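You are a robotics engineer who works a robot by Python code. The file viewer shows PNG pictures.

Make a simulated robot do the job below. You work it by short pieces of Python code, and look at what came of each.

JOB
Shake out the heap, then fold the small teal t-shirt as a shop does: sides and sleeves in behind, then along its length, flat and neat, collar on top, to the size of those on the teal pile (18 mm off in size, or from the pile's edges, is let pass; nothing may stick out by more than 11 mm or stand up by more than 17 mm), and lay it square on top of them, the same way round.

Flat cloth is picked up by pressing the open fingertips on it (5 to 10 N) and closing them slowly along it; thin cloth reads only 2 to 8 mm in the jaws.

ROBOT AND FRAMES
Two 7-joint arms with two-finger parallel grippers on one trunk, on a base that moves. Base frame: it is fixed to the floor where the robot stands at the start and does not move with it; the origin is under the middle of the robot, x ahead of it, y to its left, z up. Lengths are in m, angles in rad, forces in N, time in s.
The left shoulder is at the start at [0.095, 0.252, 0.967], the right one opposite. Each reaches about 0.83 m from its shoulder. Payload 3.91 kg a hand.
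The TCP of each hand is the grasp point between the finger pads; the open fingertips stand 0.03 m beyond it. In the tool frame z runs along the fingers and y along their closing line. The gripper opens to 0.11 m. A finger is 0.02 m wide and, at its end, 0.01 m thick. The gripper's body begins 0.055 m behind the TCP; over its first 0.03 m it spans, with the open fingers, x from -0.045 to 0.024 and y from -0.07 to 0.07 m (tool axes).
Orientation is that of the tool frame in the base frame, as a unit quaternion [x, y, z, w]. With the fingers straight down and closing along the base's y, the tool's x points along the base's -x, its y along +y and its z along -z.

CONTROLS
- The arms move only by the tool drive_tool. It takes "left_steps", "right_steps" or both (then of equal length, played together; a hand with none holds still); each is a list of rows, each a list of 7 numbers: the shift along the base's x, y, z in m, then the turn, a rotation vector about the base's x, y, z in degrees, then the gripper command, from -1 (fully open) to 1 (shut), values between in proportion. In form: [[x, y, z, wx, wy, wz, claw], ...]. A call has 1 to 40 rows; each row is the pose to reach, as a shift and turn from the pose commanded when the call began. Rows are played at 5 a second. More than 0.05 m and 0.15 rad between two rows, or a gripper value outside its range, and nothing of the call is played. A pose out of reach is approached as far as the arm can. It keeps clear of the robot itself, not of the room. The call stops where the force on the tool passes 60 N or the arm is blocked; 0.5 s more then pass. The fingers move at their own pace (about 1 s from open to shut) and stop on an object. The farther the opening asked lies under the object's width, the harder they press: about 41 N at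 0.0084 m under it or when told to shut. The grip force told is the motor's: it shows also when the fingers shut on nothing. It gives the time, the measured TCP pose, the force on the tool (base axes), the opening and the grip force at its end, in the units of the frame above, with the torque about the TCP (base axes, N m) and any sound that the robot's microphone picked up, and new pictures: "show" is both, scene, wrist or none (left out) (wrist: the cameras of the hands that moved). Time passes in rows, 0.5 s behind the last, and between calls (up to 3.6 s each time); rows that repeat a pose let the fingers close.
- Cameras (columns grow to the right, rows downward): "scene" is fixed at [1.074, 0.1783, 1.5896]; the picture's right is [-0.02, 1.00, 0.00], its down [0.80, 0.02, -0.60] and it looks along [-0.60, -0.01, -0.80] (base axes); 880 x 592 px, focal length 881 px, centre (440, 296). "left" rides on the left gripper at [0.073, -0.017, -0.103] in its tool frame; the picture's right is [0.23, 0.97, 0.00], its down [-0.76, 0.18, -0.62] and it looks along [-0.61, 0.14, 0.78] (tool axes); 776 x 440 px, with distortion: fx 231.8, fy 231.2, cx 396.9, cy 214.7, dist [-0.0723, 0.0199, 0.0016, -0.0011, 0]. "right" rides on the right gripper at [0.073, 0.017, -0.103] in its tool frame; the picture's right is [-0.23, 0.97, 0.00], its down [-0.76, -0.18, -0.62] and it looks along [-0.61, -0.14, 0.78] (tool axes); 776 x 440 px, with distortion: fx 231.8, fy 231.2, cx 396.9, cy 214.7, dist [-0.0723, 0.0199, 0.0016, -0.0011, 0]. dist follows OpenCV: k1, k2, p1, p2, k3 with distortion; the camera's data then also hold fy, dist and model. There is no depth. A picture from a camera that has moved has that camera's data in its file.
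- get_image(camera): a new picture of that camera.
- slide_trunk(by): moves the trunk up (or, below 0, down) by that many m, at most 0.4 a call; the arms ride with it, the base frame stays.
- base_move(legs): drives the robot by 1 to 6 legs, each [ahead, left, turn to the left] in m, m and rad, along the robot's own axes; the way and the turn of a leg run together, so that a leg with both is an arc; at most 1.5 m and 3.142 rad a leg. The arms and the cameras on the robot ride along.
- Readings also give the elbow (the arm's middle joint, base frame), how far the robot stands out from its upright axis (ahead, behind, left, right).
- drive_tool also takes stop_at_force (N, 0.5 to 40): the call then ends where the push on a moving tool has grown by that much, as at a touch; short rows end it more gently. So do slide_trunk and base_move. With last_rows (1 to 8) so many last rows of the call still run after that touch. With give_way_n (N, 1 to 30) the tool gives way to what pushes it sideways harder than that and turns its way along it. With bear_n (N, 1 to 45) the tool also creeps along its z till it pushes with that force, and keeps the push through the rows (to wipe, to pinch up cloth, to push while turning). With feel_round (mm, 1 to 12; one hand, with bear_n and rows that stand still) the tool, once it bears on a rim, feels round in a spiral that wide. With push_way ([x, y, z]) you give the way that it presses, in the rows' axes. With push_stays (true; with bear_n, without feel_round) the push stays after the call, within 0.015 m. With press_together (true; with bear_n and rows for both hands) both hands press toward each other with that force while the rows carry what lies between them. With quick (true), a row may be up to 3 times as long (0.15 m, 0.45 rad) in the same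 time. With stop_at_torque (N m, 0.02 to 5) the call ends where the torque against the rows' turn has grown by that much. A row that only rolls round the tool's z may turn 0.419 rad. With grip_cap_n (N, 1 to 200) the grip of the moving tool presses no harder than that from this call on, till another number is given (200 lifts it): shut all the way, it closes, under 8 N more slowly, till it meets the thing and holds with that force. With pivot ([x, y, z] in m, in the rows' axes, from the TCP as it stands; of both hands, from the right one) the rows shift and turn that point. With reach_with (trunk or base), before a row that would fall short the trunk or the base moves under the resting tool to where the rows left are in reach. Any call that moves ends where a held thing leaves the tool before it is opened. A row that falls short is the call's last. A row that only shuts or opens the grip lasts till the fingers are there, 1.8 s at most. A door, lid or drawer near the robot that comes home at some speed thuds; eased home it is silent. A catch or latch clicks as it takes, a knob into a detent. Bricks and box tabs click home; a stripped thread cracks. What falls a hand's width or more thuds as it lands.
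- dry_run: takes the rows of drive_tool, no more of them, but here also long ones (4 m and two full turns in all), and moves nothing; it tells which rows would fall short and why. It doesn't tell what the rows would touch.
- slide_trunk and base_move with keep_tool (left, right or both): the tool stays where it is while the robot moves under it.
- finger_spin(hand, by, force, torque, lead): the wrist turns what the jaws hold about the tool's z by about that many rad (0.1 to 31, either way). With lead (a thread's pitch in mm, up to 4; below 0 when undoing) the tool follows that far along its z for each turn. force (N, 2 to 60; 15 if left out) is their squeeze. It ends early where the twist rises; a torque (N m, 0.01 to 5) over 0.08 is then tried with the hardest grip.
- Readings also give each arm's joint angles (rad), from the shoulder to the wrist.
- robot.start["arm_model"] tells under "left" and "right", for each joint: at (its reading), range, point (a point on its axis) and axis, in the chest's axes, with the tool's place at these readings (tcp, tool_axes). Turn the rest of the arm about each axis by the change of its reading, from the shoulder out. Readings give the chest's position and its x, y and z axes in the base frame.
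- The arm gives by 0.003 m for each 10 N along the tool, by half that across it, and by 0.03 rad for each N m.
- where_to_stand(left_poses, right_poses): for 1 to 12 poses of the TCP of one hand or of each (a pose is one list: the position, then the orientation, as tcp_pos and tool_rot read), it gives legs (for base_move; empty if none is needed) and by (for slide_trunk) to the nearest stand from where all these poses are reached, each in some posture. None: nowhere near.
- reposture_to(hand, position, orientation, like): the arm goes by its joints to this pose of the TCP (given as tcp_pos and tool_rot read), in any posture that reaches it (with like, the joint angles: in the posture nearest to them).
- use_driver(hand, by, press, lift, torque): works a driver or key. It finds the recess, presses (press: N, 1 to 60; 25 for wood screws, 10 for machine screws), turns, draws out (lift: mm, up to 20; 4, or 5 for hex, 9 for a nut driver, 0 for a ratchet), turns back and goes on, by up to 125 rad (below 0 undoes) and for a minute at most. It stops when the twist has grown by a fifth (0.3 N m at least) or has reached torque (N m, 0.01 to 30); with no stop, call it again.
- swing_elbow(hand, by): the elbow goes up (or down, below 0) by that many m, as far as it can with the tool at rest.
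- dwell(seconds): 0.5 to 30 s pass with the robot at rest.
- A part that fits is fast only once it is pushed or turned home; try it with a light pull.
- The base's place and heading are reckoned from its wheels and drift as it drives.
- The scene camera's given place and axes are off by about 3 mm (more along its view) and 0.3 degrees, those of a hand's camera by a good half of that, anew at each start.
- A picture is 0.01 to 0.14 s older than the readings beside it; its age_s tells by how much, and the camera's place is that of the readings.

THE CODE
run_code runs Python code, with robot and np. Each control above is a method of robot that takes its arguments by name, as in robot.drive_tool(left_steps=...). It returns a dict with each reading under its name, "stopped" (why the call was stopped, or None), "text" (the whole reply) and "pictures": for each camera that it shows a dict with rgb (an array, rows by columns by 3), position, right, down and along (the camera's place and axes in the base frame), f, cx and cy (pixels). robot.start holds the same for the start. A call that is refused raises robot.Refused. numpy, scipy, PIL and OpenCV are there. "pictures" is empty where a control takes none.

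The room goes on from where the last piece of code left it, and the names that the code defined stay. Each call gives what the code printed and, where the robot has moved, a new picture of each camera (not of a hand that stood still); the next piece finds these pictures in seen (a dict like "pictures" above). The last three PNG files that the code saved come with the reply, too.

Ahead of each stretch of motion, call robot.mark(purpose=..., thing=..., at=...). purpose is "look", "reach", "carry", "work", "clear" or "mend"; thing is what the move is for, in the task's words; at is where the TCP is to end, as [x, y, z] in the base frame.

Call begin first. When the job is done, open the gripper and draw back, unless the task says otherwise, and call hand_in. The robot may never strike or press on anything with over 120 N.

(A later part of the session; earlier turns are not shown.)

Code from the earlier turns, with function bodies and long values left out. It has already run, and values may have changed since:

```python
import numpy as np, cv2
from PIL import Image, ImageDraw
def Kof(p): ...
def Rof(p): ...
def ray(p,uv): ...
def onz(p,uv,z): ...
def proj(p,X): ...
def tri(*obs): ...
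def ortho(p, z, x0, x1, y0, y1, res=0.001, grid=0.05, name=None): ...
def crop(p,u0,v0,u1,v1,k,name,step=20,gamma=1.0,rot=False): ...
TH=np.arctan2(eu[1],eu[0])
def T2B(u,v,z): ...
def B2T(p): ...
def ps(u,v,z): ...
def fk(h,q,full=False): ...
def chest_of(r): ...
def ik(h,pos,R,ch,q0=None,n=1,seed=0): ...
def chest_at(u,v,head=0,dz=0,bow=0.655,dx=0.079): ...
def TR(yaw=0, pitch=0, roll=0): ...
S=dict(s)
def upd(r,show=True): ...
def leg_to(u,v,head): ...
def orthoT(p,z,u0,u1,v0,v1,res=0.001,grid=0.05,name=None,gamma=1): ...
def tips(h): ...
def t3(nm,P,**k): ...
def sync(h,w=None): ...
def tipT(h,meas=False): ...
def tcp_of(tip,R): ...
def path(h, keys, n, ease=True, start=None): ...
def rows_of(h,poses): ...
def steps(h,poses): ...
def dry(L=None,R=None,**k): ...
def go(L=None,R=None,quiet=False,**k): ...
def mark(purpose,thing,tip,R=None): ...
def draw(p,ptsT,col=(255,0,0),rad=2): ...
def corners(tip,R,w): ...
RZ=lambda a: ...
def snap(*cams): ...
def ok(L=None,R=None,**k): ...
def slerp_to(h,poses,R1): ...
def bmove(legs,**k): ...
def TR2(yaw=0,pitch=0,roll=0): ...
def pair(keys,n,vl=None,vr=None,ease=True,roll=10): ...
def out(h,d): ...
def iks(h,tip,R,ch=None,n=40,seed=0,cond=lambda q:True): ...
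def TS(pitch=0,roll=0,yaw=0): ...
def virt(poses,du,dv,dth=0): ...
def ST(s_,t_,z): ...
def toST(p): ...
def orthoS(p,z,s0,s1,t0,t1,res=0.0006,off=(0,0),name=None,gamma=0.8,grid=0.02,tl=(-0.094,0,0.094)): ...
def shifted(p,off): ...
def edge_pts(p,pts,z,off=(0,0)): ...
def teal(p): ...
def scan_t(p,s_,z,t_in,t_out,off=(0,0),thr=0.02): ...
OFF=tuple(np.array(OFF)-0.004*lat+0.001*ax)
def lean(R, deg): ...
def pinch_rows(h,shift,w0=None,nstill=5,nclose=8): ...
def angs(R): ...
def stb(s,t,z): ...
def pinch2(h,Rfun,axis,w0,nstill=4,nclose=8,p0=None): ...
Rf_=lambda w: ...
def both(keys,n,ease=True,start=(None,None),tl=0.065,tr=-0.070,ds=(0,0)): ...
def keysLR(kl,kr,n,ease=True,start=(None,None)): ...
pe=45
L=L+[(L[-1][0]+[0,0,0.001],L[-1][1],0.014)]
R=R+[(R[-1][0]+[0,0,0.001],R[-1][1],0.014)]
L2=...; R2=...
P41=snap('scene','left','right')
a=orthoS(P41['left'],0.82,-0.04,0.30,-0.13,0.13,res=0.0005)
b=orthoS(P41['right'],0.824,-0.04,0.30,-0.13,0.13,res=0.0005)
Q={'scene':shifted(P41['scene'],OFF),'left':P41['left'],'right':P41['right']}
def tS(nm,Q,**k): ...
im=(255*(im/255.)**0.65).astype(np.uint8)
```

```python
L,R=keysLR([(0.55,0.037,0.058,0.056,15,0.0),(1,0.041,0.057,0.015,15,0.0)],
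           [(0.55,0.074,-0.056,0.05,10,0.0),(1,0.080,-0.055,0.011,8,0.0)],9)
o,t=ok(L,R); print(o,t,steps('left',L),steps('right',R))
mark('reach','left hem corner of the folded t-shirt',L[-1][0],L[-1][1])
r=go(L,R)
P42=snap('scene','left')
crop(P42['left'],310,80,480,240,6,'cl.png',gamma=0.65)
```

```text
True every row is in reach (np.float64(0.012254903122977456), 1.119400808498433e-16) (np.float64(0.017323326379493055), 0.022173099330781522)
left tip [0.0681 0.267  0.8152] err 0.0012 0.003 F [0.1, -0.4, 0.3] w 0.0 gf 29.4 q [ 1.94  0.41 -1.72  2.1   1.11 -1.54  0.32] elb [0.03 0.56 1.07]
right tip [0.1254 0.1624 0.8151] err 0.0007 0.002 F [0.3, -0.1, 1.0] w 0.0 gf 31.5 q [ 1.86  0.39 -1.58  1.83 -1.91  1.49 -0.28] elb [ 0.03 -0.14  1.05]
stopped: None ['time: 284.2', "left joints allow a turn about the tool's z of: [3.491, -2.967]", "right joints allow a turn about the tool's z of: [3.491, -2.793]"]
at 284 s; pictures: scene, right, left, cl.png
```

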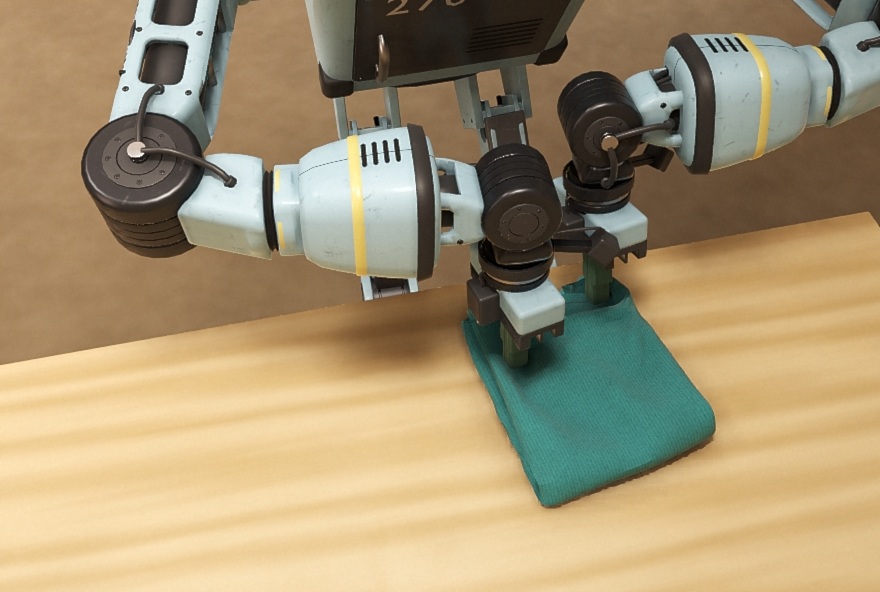

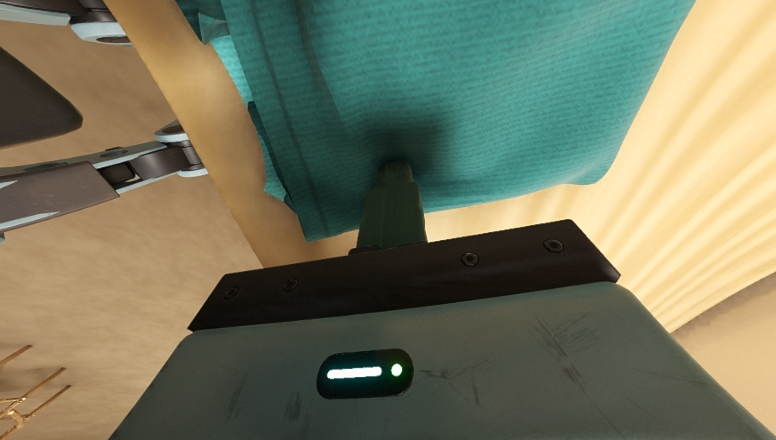

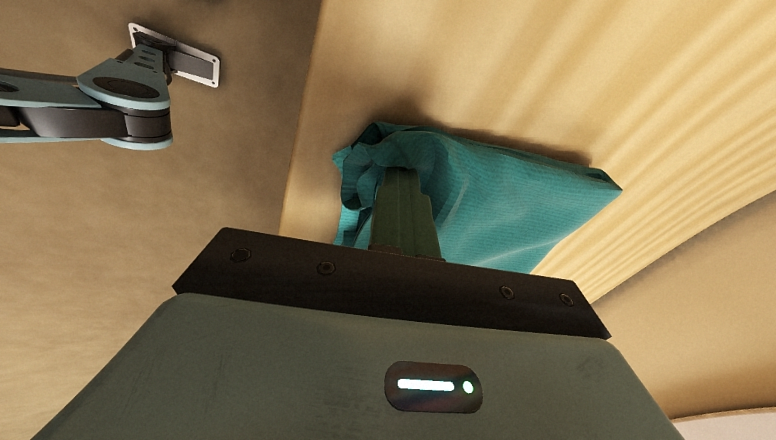

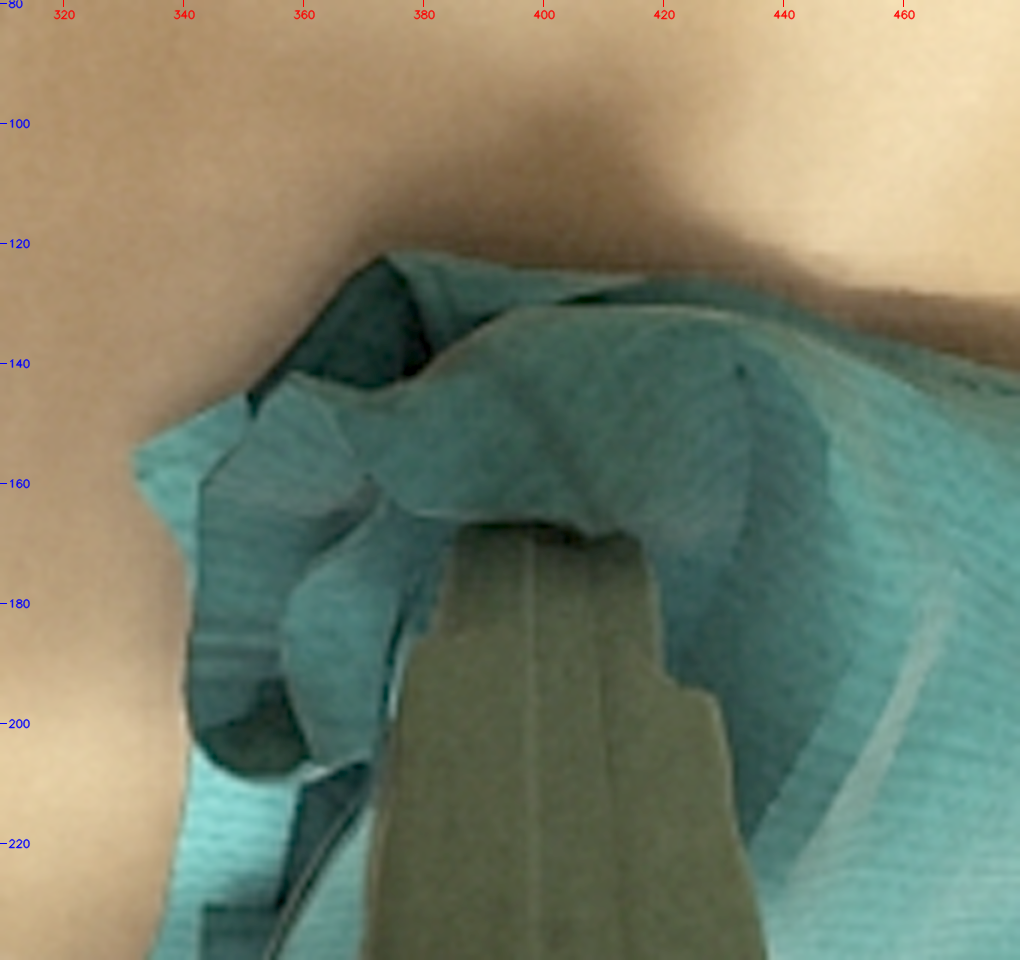

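```python
L,R=keysLR([(0.12,0.041,0.058,0.015,15,0.0),(0.45,0.034,0.077,0.016,15,0.0),(0.75,0.026,0.099,0.017,15,0.0),(1,0.03,0.104,0.05,12,0.0)],
           [(0.12,0.080,-0.055,0.008,8,0.0),(1,0.080,-0.055,0.008,8,0.0)],12,ease=False)
o,t=ok(L,R); print(o,t,steps('left',L),steps('right',R))
mark('work','left hem corner of the folded t-shirt: stroke flat',L[-1][0],L[-1][1])
r=go(L,R)
P43=snap('scene','left','right')
crop(P43['left'],310,120,480,280,6,'cl.png',gamma=0.65)
crop(P43['scene'],550,255,660,345,9,'cs.png',gamma=0.65)
```

```text
True every row is in reach (np.float64(0.01585141517105686), 0.01745329251994329) (np.float64(0.002548739711934145), 2.259206780969813e-16)
left tip [0.0503 0.312  0.8499] err 0.0007 0.003 F [0.4, -0.4, 0.0] w 0.0 gf 29.1 q [ 1.99  0.56 -1.66  2.24  1.23 -1.56  0.27] elb [0.01 0.61 1.09]
right tip [0.1252 0.1623 0.8125] err 0.0011 0.002 F [0.3, 0.3, 2.5] w 0.0 gf 32.0 q [ 1.86  0.39 -1.58  1.82 -1.92  1.49 -0.28] elb [ 0.03 -0.14  1.05]
stopped: None ['time: 287.1', "left joints allow a turn about the tool's z of: [3.316, -2.967]", "right joints allow a turn about the tool's z of: [3.491, -2.793]"]
at 287 s; pictures: scene, left, cl.png, cs.png
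```

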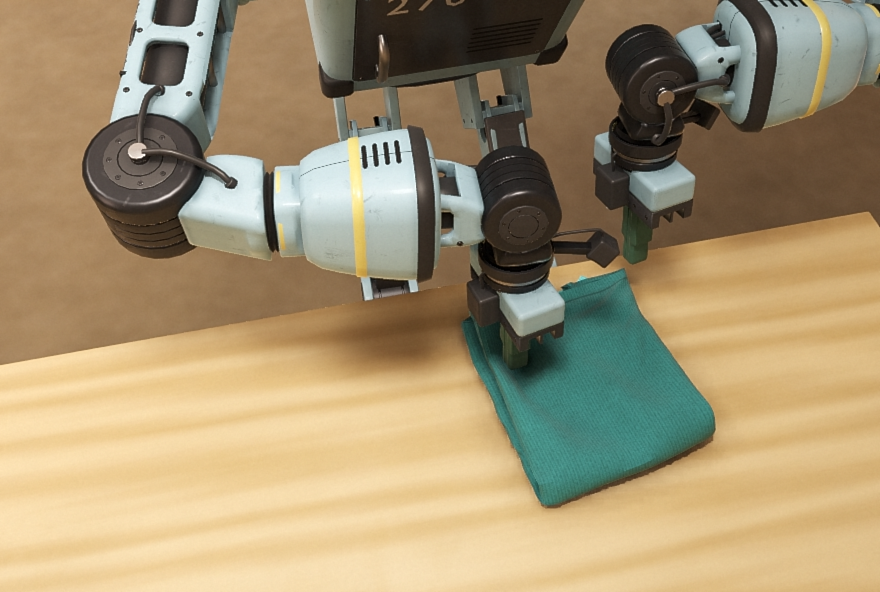

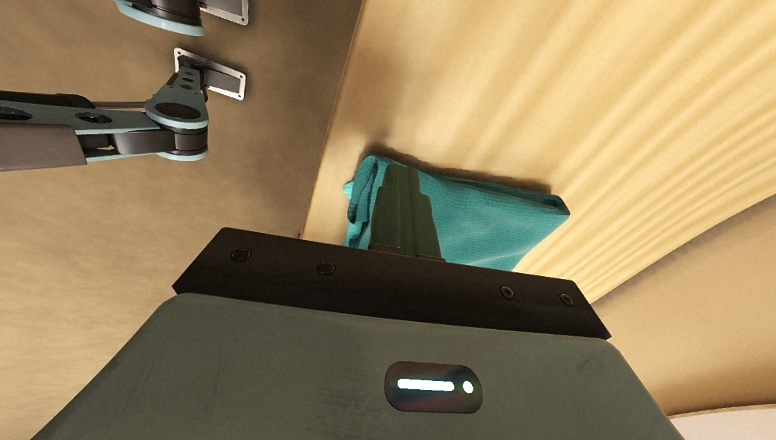

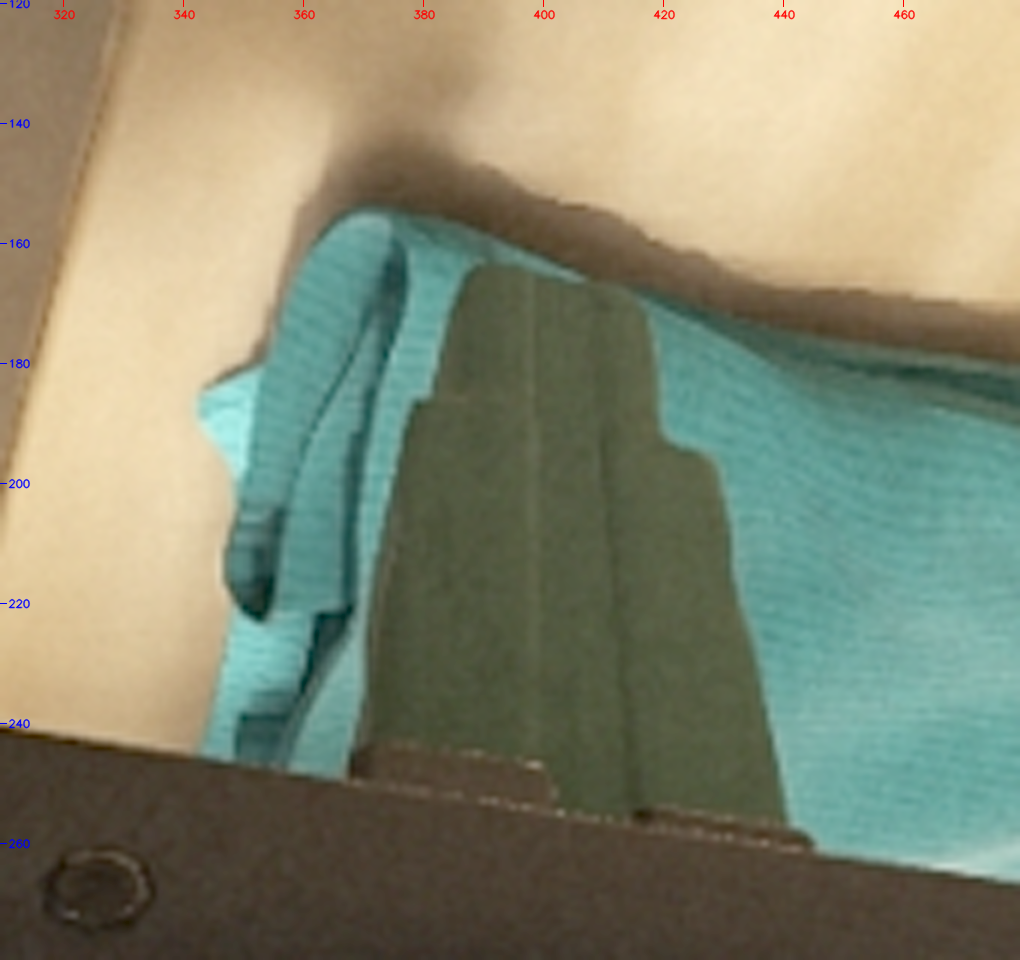

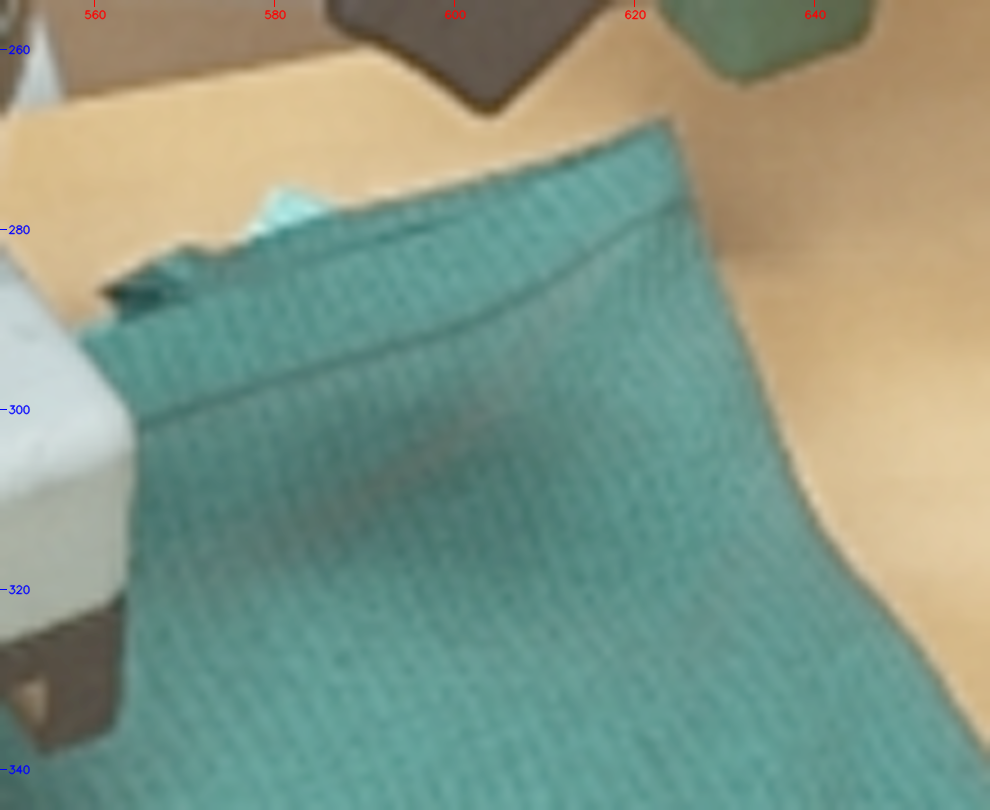

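```python
Q={'scene':shifted(P43['scene'],OFF),'left':P43['left'],'right':P43['right']}
tS('L hem corner',Q,scene=(623.5,268),left=(374,156))
tS('neck tip L',Q,scene=(581,275),left=(342.5,186))
def pose7(tip,R): return [*map(float,tcp_of(tip,R)),*map(float,R.as_quat())]
def RP(alpha,beta): return RZ(90)*TR2(-90,-alpha,-beta)
def lay(al,bl,br):
    ks=[(-0.585,1.09,0),(-0.48,1.01,al*0.55),(-0.385,0.885,al),(-0.34,0.92,al)]
    return [pose7((0.352,v,z),RP(a,bl)) for v,z,a in ks],[pose7((0.487,v,z),RP(a,br)) for v,z,a in ks]
x,y,hd=S['robot x, y, heading']
for al in(35,50):
  for bl,br in((0,0),(15,15),(25,25),(35,30)):
    l,r_=lay(al,bl,br)
    w=robot.where_to_stand(left_poses=l,right_poses=r_)
    print(al,bl,br,w['text'][:300])
```

```text
L hem corner [0.0181 0.1037] z 0.8217 err [0.001, 0.001]
neck tip L [-0.0015  0.0636] z 0.8045 err [0.0004, 0.0004]
35 0 0 legs: None
by: None
35 15 15 legs: None
by: None
35 25 25 legs: None
by: None
35 35 30 legs: None
by: None
50 0 0 legs: None
by: None
50 15 15 legs: None
by: None
50 25 25 legs: None
by: None
50 35 30 legs: None
by: None
at 287 s; pictures: scene
```

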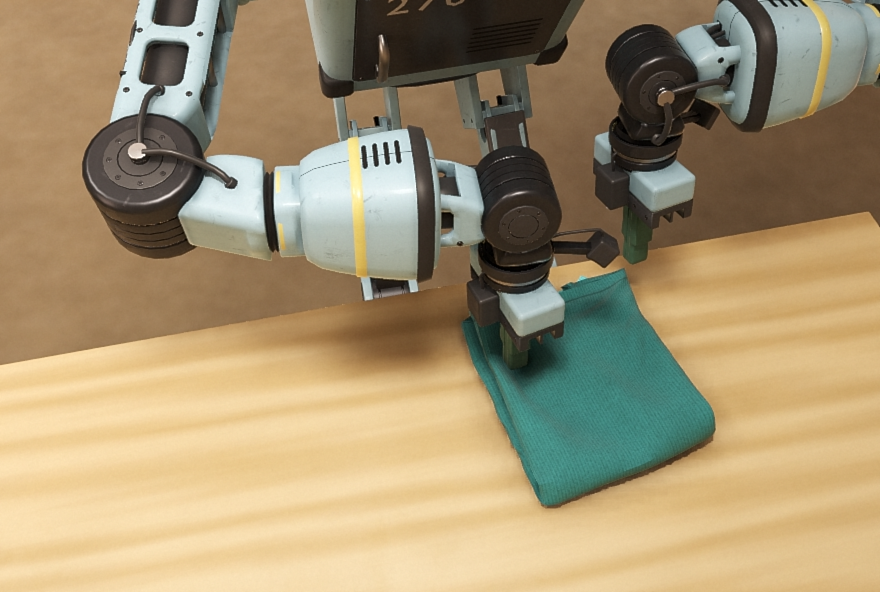

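```python
import time,re
x,y,hd=S['robot x, y, heading']; B0=B2T([x,y,0]); H0=np.degrees(hd-TH)
def at(poses,ub,vb,head=0,dz=0):
    return [(p-[0,0,dz],R,w) for p,R,w in virt(poses,ub-B0[0],vb-B0[1],head-H0)]
def hangpose(c,z,rot,al,bl,br,sep=0.135,w=0.0):
    d=RZ(rot).apply([0,sep/2,0]); c=np.r_[c,z]
    return (c+d,RZ(rot)*TR2(-90,-al,-bl),w),(c-d,RZ(rot)*TR2(-90,-al,-br),w)
def layseq(al,bl,br):
    ks=[(-0.585,1.10,0),(-0.53,1.055,al*0.3),(-0.47,1.0,al*0.6),(-0.385,0.885,al),(-0.34,0.925,al)]
    ps=[hangpose((0.419,v),z,90,a,bl,br) for v,z,a in ks]
    return [p[0] for p in ps],[p[1] for p in ps]
def preseq(bl,br,rot_end):
    ps=[hangpose((0.05,0.21),1.0,0,0,bl*.5,br*.5)]+[hangpose((0.07,0.21),1.10,r_,0,bl,br) for r_ in np.linspace(0,rot_end,4)]
    return [p[0] for p in ps],[p[1] for p in ps]
def short(t): return [(m[0],m[1],m[2][:50]) for m in re.findall(r'(left|right) hand would fall short: row ([\d, ]+) \(row \d+: ([^;]+);',t)]
t0=time.time()
for bl,br in((25,25),):
  for head in(0,25,45):
    for vb in(-0.3,-0.4,-0.5,-0.6):
        pl,pr=preseq(bl,br,90-head); l,r_=layseq(45,bl,br)
        o,t=ok(pl+at(l,-0.135-0.002*head,vb,head),pr+at(r_,-0.135-0.002*head,vb,head))
        print(bl,br,head,vb,o,short(t))
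print(time.time()-t0)
```

```text
25 25 0 -0.3 False [('left', '6, 7, 8, 10', "the arm would meet the robot's body"), ('right', '8', 'the arm would meet the other arm')]
25 25 0 -0.4 False [('left', '6', "the arm would meet the robot's body"), ('right', '9, 10', "the arm would meet the robot's body")]
25 25 0 -0.5 False [('right', '8, 9, 10', 'the arm would meet the other arm')]
25 25 0 -0.6 False [('right', '7, 8, 9, 10', "the arm would meet the robot's body")]
25 25 25 -0.3 False [('left', '6, 7, 8, 9', "the arm would meet the robot's body")]
25 25 25 -0.4 False [('left', '6, 7, 8', "the arm would meet the robot's body")]
25 25 25 -0.5 False [('left', '6, 7', "the arm would meet the robot's body"), ('right', '9, 10', 'the arm would meet the other arm')]
25 25 25 -0.6 False [('left', '6', "the arm would meet the robot's body"), ('right', '9, 10', 'the arm would meet the other arm')]
25 25 45 -0.3 False [('left', '6, 7, 8, 9, 10', "the arm would meet the robot's body"), ('right', '6', 'joint 1, 6 at its end (1 is at the shoulder)')]
25 25 45 -0.4 False [('left', '6, 7, 8, 9, 10', "the arm would meet the robot's body")]
25 25 45 -0.5 False [('left', '6, 7, 8, 9, 10', "the arm would meet the robot's body")]
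25 25 45 -0.6 False [('left', '6, 7, 8, 9', "the arm would meet the robot's body"), ('right', '9, 10', 'the arm would meet the other arm')]
11.854209899902344
at 287 s; pictures: scene
```

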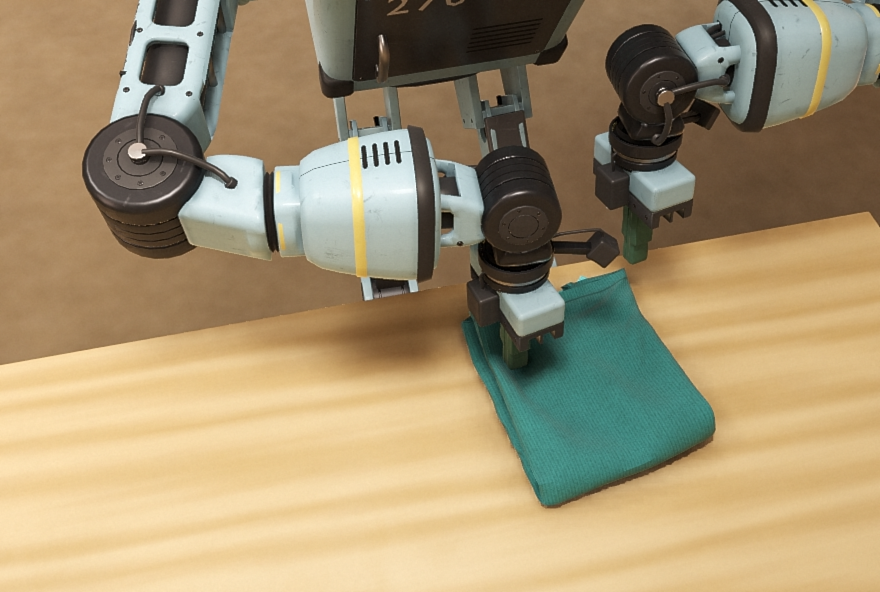

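```python
def layseq(al,bl,br,a0=None):
    a0=al if a0 is None else a0
    ks=[(-0.565,1.11,a0),(-0.52,1.06,a0*.7+al*.3),(-0.46,0.995,a0*.3+al*.7),(-0.385,0.885,al),(-0.34,0.925,al)]
    ps=[hangpose((0.419,v),z,90,a,bl,br) for v,z,a in ks]
    return [p[0] for p in ps],[p[1] for p in ps]
def preseq(bl,br,rot_end,al=0):
    ps=[hangpose((0.05,0.21),1.0,0,0,bl*.5,br*.5)]+[hangpose((0.07+0.1*f,0.21-0.1*f),1.10,rot_end*f,al*f,bl,br) for f in np.linspace(0,1,4)]
    return [p[0] for p in ps],[p[1] for p in ps]
t0=time.time()
for al in(45,):
 for bl,br in((10,10),(25,15),(30,30)):
  for head in(0,20):
    for vb in(-0.25,-0.32,-0.39):
        vb-=0.004*head
        pl,pr=preseq(bl,br,90-head,al); l,r_=layseq(al,bl,br)
        o,t=ok(pl+at(l,-0.135-0.001*head,vb,head),pr+at(r_,-0.135-0.001*head,vb,head))
        print(al,bl,br,head,round(vb,2),o,short(t))
print(time.time()-t0)
```

```text
45 10 10 0 -0.25 False [('left', '5', 'the arm would meet the other arm'), ('right', '5', 'the arm would meet the other arm')]
45 10 10 0 -0.32 False [('left', '5, 10', 'the arm would meet the other arm'), ('right', '5, 9, 10', 'the arm would meet the other arm')]
45 10 10 0 -0.39 False [('left', '5', 'the arm would meet the other arm'), ('right', '5, 9, 10', 'the arm would meet the other arm')]
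45 10 10 20 -0.33 False [('left', '6, 7, 8', 'the arm would meet the other arm'), ('right', '5, 6', "the arm would meet the robot's body")]
45 10 10 20 -0.4 False [('left', '6, 10', 'the arm would meet the other arm'), ('right', '5, 6', "the arm would meet the robot's body")]
45 10 10 20 -0.47 False [('left', '6', 'the arm would meet the other arm'), ('right', '5, 6, 9, 10', "the arm would meet the robot's body")]
45 25 15 0 -0.25 False [('left', '6, 7', 'the arm would meet the other arm'), ('right', '7', 'the arm would meet the other arm')]
45 25 15 0 -0.32 False [('left', '5, 6, 10', 'the arm would meet the other arm'), ('right', '7, 9, 10', 'the arm would meet the other arm')]
45 25 15 0 -0.39 False [('left', '5, 6', 'the arm would meet the other arm'), ('right', '7, 8, 9, 10', 'the arm would meet the other arm')]
45 25 15 20 -0.33 False [('left', '6, 7', "the arm would meet the robot's body"), ('right', '5', "the arm would meet the robot's body")]
45 25 15 20 -0.4 False [('left', '6', "the arm would meet the robot's body"), ('right', '5', "the arm would meet the robot's body")]
45 25 15 20 -0.47 False [('left', '10', 'the arm would meet the other arm'), ('right', '5, 10', "the arm would meet the robot's body")]
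45 30 30 0 -0.25 False [('left', '5, 10', 'the arm would meet the other arm'), ('right', '5', 'the arm would meet the other arm')]
45 30 30 0 -0.32 False [('left', '5', 'the arm would meet the other arm'), ('right', '5', 'the arm would meet the other arm')]
45 30 30 0 -0.39 False [('left', '5', 'the arm would meet the other arm'), ('right', '5, 10', 'the arm would meet the other arm')]
45 30 30 20 -0.33 False [('left', '6', 'joint 2 at its end (1 is at the shoulder)')]
45 30 30 20 -0.4 True []
45 30 30 20 -0.47 False [('left', '10', 'the arm would meet the other arm'), ('right', '10', "the arm would meet the robot's body")]
19.40551233291626
at 287 s; pictures: scene
```

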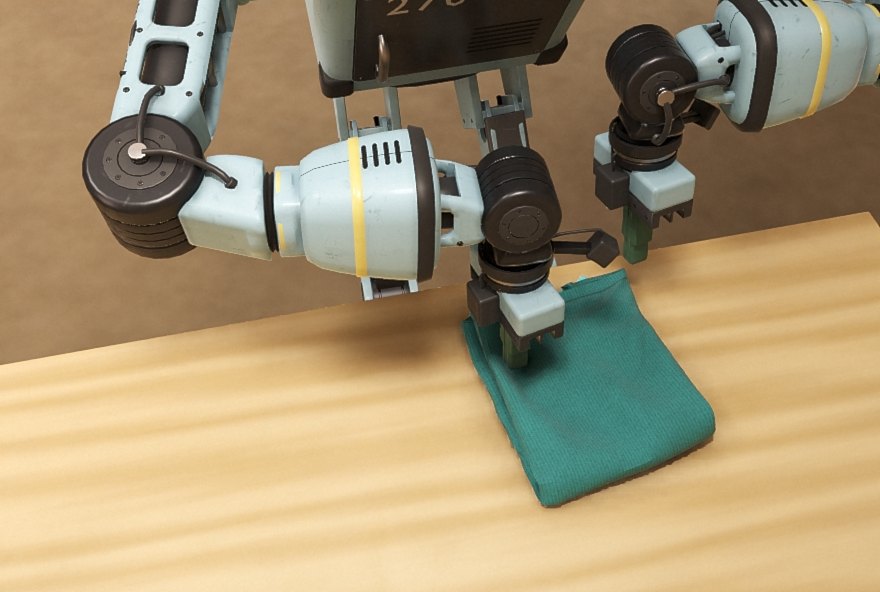

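```python
t0=time.time()
for al,a0 in((45,35),(55,40)):
 for bl,br in((30,30),(38,35)):
  for head in(15,30):
    res=[]
    for vb in(-0.28,-0.33,-0.38):
        vb-=0.004*head
        pl,pr=preseq(bl,br,90-head,a0); l,r_=layseq(al,bl,br,a0)
        o,t=ok(pl+at(l,-0.135-0.0015*head,vb,head),pr+at(r_,-0.135-0.0015*head,vb,head))
        res.append((round(vb,2),'OK' if o else [(a[0],b,c[-12:]) for a,b,c in short(t)]))
    print(al,a0,bl,br,head,res)
print(time.time()-t0)
```

```text
45 35 30 30 15 [(-0.34, [('l', '6, 7', 'he other arm'), ('r', '7, 8', 'he other arm')]), (-0.39, [('l', '6', "robot's body"), ('r', '7', 'he other arm')]), (-0.44, [('l', '6, 10', 'he other arm'), ('r', '7, 10', 'he other arm')])]
45 35 30 30 30 [(-0.4, [('l', '6, 7, 8, 9', "robot's body"), ('r', '8, 9', 'he other arm')]), (-0.45, [('l', '6, 7', "robot's body"), ('r', '7', 'he other arm')]), (-0.5, [('l', '6, 10', "robot's body")])]
45 35 38 35 15 [(-0.34, [('l', '6, 7', 'he other arm'), ('r', '7, 8', 'he other arm')]), (-0.39, [('l', '6', 'he other arm'), ('r', '7', 'he other arm')]), (-0.44, [('l', '6, 10', 'he other arm'), ('r', '7', 'he other arm')])]
45 35 38 35 30 [(-0.4, [('l', '6, 7, 8', "robot's body"), ('r', '8', 'he other arm')]), (-0.45, [('l', '6, 7', "robot's body")]), (-0.5, [('l', '6', "robot's body")])]
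55 40 30 30 15 [(-0.34, [('l', '5, 6, 7, 10', 'he other arm'), ('r', '7', 'he other arm')]), (-0.39, [('l', '5, 6, 7', 'he other arm'), ('r', '7', 'he other arm')]), (-0.44, [('l', '5, 6, 7, 10', 'he other arm'), ('r', '7, 9, 10', 'he other arm')])]
55 40 30 30 30 [(-0.4, [('l', '6, 7, 8', "robot's body"), ('r', '8', 'he other arm')]), (-0.45, [('l', '6, 7, 10', 'he other arm'), ('r', '7', 'he other arm')]), (-0.5, [('l', '6, 10', 'he other arm'), ('r', '7, 9, 10', 'he other arm')])]
55 40 38 35 15 [(-0.34, [('l', '6, 7', 'he other arm'), ('r', '7', 'he other arm')]), (-0.39, [('l', '6, 10', 'he other arm'), ('r', '7', 'he other arm')]), (-0.44, [('l', '6', 'he other arm'), ('r', '7', 'he other arm')])]
55 40 38 35 30 [(-0.4, [('l', '6, 7, 8', "robot's body"), ('r', '8', 'he other arm')]), (-0.45, [('l', '6, 7, 10', "robot's body"), ('r', '7', 'he other arm')]), (-0.5, [('l', '6, 10', 'he other arm'), ('r', '10', 'he other arm')])]
26.9628164768219
at 287 s; pictures: scene
```

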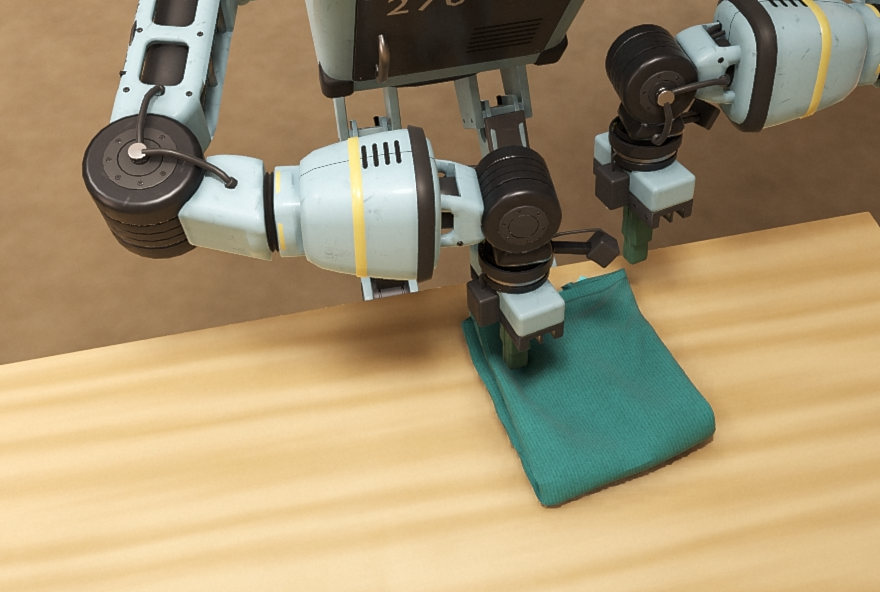

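```python
def hp(c,z,rot,al,ar,bl,br,sep=0.135,w=0.0):
    d=RZ(rot).apply([0,sep/2,0]); c=np.r_[c,z]
    return (c+d,RZ(rot)*TR2(-90,-al,-bl),w),(c-d,RZ(rot)*TR2(-90,-ar,-br),w)
def layseq(a0,a1,bl,br):
    ks=[(-0.57,1.11,0),(-0.525,1.06,.3),(-0.465,0.995,.65),(-0.385,0.885,1),(-0.345,0.92,1)]
    ps=[hp((0.419,v),z,90,a0[0]*(1-f)+a1[0]*f,a0[1]*(1-f)+a1[1]*f,bl,br) for v,z,f in ks]
    return [p[0] for p in ps],[p[1] for p in ps]
def fullseq(a0,a1,bl,br,ub,vb,head,dz=0):
    l,r_=layseq(a0,a1,bl,br); l=at(l,ub,vb,head,dz); r_=at(r_,ub,vb,head,dz)
    ce=(l[0][0]+r_[0][0])/2; c0=np.array([0.07,0.17,1.08])
    ps=[hp((0.05,0.2),1.0,0,0,0,bl*.5,br*.5)]
    for f in(0,.25,.5,.75):
        c=c0*(1-f)+ce*f; ps.append(hp(c[:2],c[2],(90-head+H0)*f,a0[0]*f,a0[1]*f,bl,br))
    return [p[0] for p in ps]+l,[p[1] for p in ps]+r_
t0=time.time()
for a0,a1 in(((40,40),(45,45)),((45,20),(50,40))):
 for bl,br in((30,30),):
  for head in(0,20):
   for ub in(-0.19,-0.24):
    res=[]
    for vb in(-0.27,-0.33,-0.39):
        vb-=0.005*head
        o,t=ok(*fullseq(a0,a1,bl,br,ub,vb,head))
        res.append((round(vb,2),'OK' if o else [(a[0],b,c[-9:]) for a,b,c in short(t)]))
    print(a0,a1,bl,br,head,ub,res)
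print(time.time()-t0)
```

```text
(40, 40) (45, 45) 30 30 0 -0.19 [(-0.27, [('l', '5, 6, 7', 'other arm'), ('r', '7', 'other arm')]), (-0.33, [('l', '5, 6, 7', 'other arm'), ('r', '7', 'other arm')]), (-0.39, [('l', '6, 7', 'other arm'), ('r', '7, 8, 9, 10', 'other arm')])]
(40, 40) (45, 45) 30 30 0 -0.24 [(-0.27, [('l', '5, 6, 7', 'other arm'), ('r', '7', 'other arm')]), (-0.33, [('l', '5, 6, 7', 'other arm'), ('r', '7, 9, 10', 'other arm')]), (-0.39, [('l', '5, 6, 7', 'other arm'), ('r', '7, 9, 10', 'other arm')])]
(40, 40) (45, 45) 30 30 20 -0.19 [(-0.37, [('l', '6, 7', "ot's body"), ('r', '7', 'other arm')]), (-0.43, [('l', '6, 7, 10', 'other arm'), ('r', '7, 10', 'other arm')]), (-0.49, [('l', '6, 10', 'other arm'), ('r', '7, 8, 9, 10', 'other arm')])]
(40, 40) (45, 45) 30 30 20 -0.24 [(-0.37, [('l', '6, 7, 8, 10', "ot's body"), ('r', '7, 8, 10', 'other arm')]), (-0.43, [('l', '6, 7, 10', 'other arm'), ('r', '7, 8, 9, 10', 'other arm')]), (-0.49, [('l', '6, 7, 10', 'other arm'), ('r', '7, 8, 9, 10', 'other arm')])]
(45, 20) (50, 40) 30 30 0 -0.19 [(-0.27, [('l', '6, 10', "ot's body"), ('r', '10', 'other arm')]), (-0.33, [('l', '10', 'other arm'), ('r', '10', "ot's body")]), (-0.39, [('r', '9, 10', 'other arm')])]
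(45, 20) (50, 40) 30 30 0 -0.24 [(-0.27, [('l', '6, 10', "ot's body"), ('r', '7, 9, 10', 'other arm')]), (-0.33, [('l', '6', 'other arm'), ('r', '7, 9, 10', 'other arm')]), (-0.39, [('l', '6', 'other arm'), ('r', '7, 8, 9, 10', 'other arm')])]
(45, 20) (50, 40) 30 30 20 -0.19 [(-0.37, [('l', '6, 7', "ot's body")]), (-0.43, 'OK'), (-0.49, [('l', '10', 'other arm'), ('r', '10', 'other arm')])]
(45, 20) (50, 40) 30 30 20 -0.24 [(-0.37, [('l', '6, 7, 10', "ot's body"), ('r', '8', 'other arm')]), (-0.43, [('l', '6', "ot's body"), ('r', '9, 10', 'other arm')]), (-0.49, [('r', '9, 10', 'other arm')])]
24.195877075195312
at 287 s; pictures: scene
```

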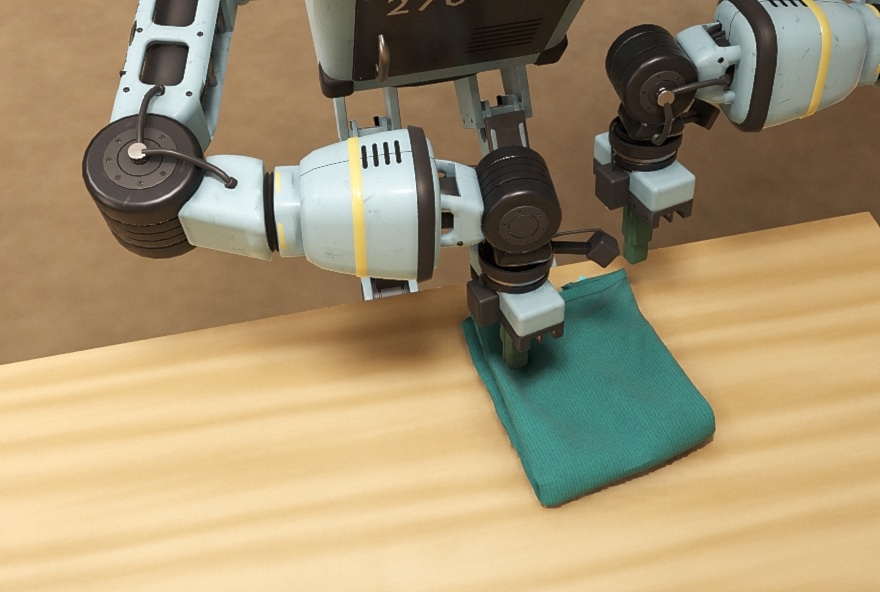

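```python
def layseq(a0,a1,bl,br):
    ks=[(-0.575,1.115,0),(-0.525,1.06,.3),(-0.465,0.995,.65),(-0.385,0.882,1)]
    ps=[hp((0.419,v),z,90,a0[0]*(1-f)+a1[0]*f,a0[1]*(1-f)+a1[1]*f,bl,br) for v,z,f in ks]
    e=[(p+[0,0.042,0.022],R,0.03) for p,R,w in ps[-1]]; ps.append(e)
    return [p[0] for p in ps],[p[1] for p in ps]
t0=time.time()
for a0,a1 in(((55,15),(58,38)),):
 for bl,br in((20,20),(20,30),(30,30)):
  for head in(10,22):
   for ub in(-0.165,):
    res=[]
    for vb in(-0.26,-0.30,-0.34,-0.38):
        vb-=0.005*head
        o,t=ok(*fullseq(a0,a1,bl,br,ub,vb,head))
        res.append((round(vb,2),'OK' if o else [(a[0],b,c[-9:]) for a,b,c in short(t)]))
    print(a0,a1,bl,br,head,ub,res)
print(time.time()-t0)
```

```text
(55, 15) (58, 38) 20 20 10 -0.165 [(-0.31, [('l', '6', "ot's body")]), (-0.35, 'OK'), (-0.39, 'OK'), (-0.43, [('r', '10', "ot's body")])]
(55, 15) (58, 38) 20 20 22 -0.165 [(-0.37, [('l', '6, 7', "ot's body")]), (-0.41, [('l', '6', "ot's body")]), (-0.45, 'OK'), (-0.49, [('r', '10', 'stretched')])]
(55, 15) (58, 38) 20 30 10 -0.165 [(-0.31, [('l', '6', "ot's body")]), (-0.35, 'OK'), (-0.39, 'OK'), (-0.43, [('r', '10', "ot's body")])]
(55, 15) (58, 38) 20 30 22 -0.165 [(-0.37, [('l', '6, 7', "ot's body")]), (-0.41, [('l', '6', "ot's body")]), (-0.45, 'OK'), (-0.49, 'OK')]
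(55, 15) (58, 38) 30 30 10 -0.165 [(-0.31, [('l', '6', "ot's body")]), (-0.35, 'OK'), (-0.39, 'OK'), (-0.43, [('r', '10', "ot's body")])]
(55, 15) (58, 38) 30 30 22 -0.165 [(-0.37, [('l', '6, 7', "ot's body")]), (-0.41, 'OK'), (-0.45, 'OK'), (-0.49, 'OK')]
6.519146680831909
at 287 s; pictures: scene
```

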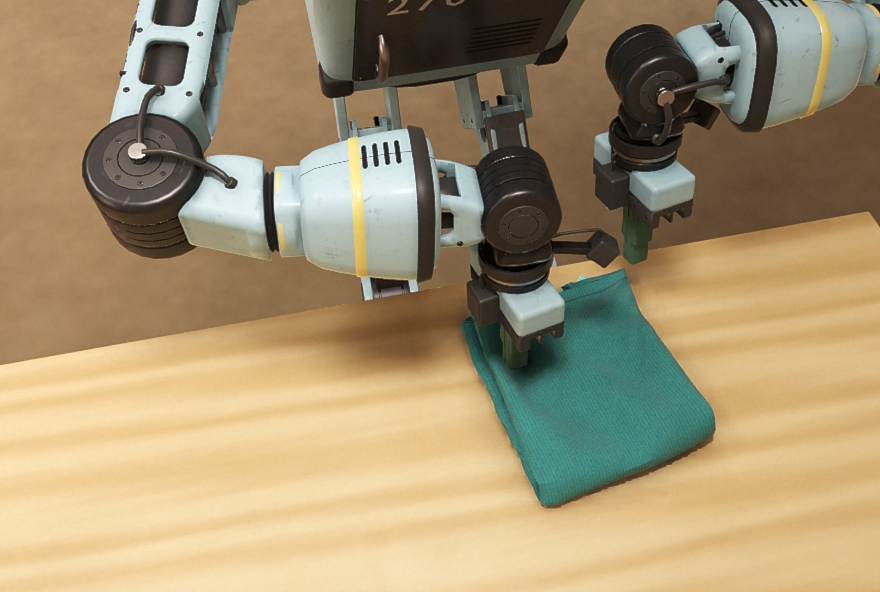

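```python
a=orthoT(P43['left'],0.801,-0.06,0.12,0.10,0.42,res=0.0004,grid=0.02,gamma=0.8)
b=orthoT(P41['right'],0.804,-0.06,0.12,0.0,0.32,res=0.0004,grid=0.02,gamma=0.8)
Image.fromarray(np.vstack([a,b])).save('o.png')
p=shifted(P43['scene'],OFF)
print([B2T(onz(p,px,0.802)).round(4) for px in[(0,365),(300,311),(700,242),(860,214)]])
for s_,t_ in((0.016,0.091),(0.0085,-0.087),(-0.001,0.062),(-0.009,-0.04),(0.08,-0.055),(0.085,0.055)): print(s_,t_,ST(s_,t_,0).round(4))
```

```text
[array([ 0.0072, -0.3705,  0.802 ]), array([ 0.0056, -0.0517,  0.802 ]), array([0.0076, 0.42  , 0.802 ]), array([0.0079, 0.6259, 0.802 ])]
0.016 0.091 [0.0389 0.2966 0.    ]
0.0085 -0.087 [0.0598 0.1197 0.    ]
-0.001 0.062 [0.0268 0.2653 0.    ]
-0.009 -0.04 [0.0351 0.1633 0.    ]
0.08 -0.055 [0.1254 0.1626 0.    ]
0.085 0.055 [0.1128 0.272  0.    ]
at 287 s; pictures: o.png
```

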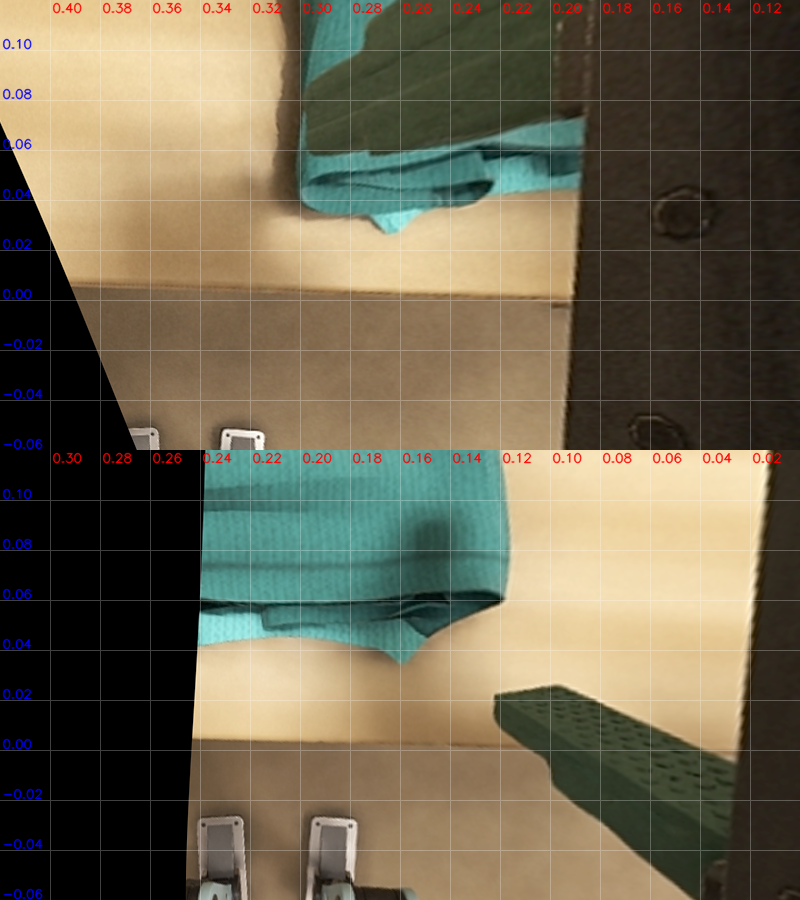

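```python
L,R=keysLR([(0.35,0.072,0.068,0.042,9,0.0),(0.6,0.078,0.064,0.0155,8,0.0),(0.82,0.078,0.057,0.0155,8,0.0),(1,0.078,0.057,0.0095,8,0.0)],
           [(0.35,0.080,-0.055,0.008,8,0.0),(0.6,0.080,-0.055,0.0135,8,0.0),(0.82,0.080,-0.061,0.0135,8,0.0),(1,0.080,-0.061,0.008,8,0.0)],12,ease=False)
o,t=ok(L,R); print(o,t,steps('left',L),steps('right',R))
mark('work','small teal t-shirt: line up the halves',L[-1][0],L[-1][1])
r=go(L,R)
P44=snap('scene','left','right')
crop(P44['left'],280,80,640,280,3,'cl.png',gamma=0.65)
crop(P44['scene'],440,230,780,560,3,'cs.png',gamma=0.7)
```

```text
True every row is in reach (np.float64(0.018792402043859922), 0.012466637514245217) (np.float64(0.0035098459012853356), 0.0)
left tip [0.1046 0.2729 0.8104] err 0.0019 0.017 F [-4.7, 0.4, 2.7] w 0.0 gf 28.8 q [ 1.93  0.43 -1.68  1.93  1.23 -1.47  0.11] elb [0.03 0.57 1.07]
right tip [0.1265 0.1559 0.812 ] err 0.0012 0.022 F [4.6, 0.5, 2.6] w 0.0 gf 32.1 q [ 1.86  0.41 -1.57  1.82 -1.9   1.49 -0.28] elb [ 0.02 -0.15  1.05]
stopped: None ['time: 289.8', "left joints allow a turn about the tool's z of: [3.142, -3.142]", "right joints allow a turn about the tool's z of: [3.665, -2.793]"]
at 290 s; pictures: scene, right, left, cl.png, cs.png
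```

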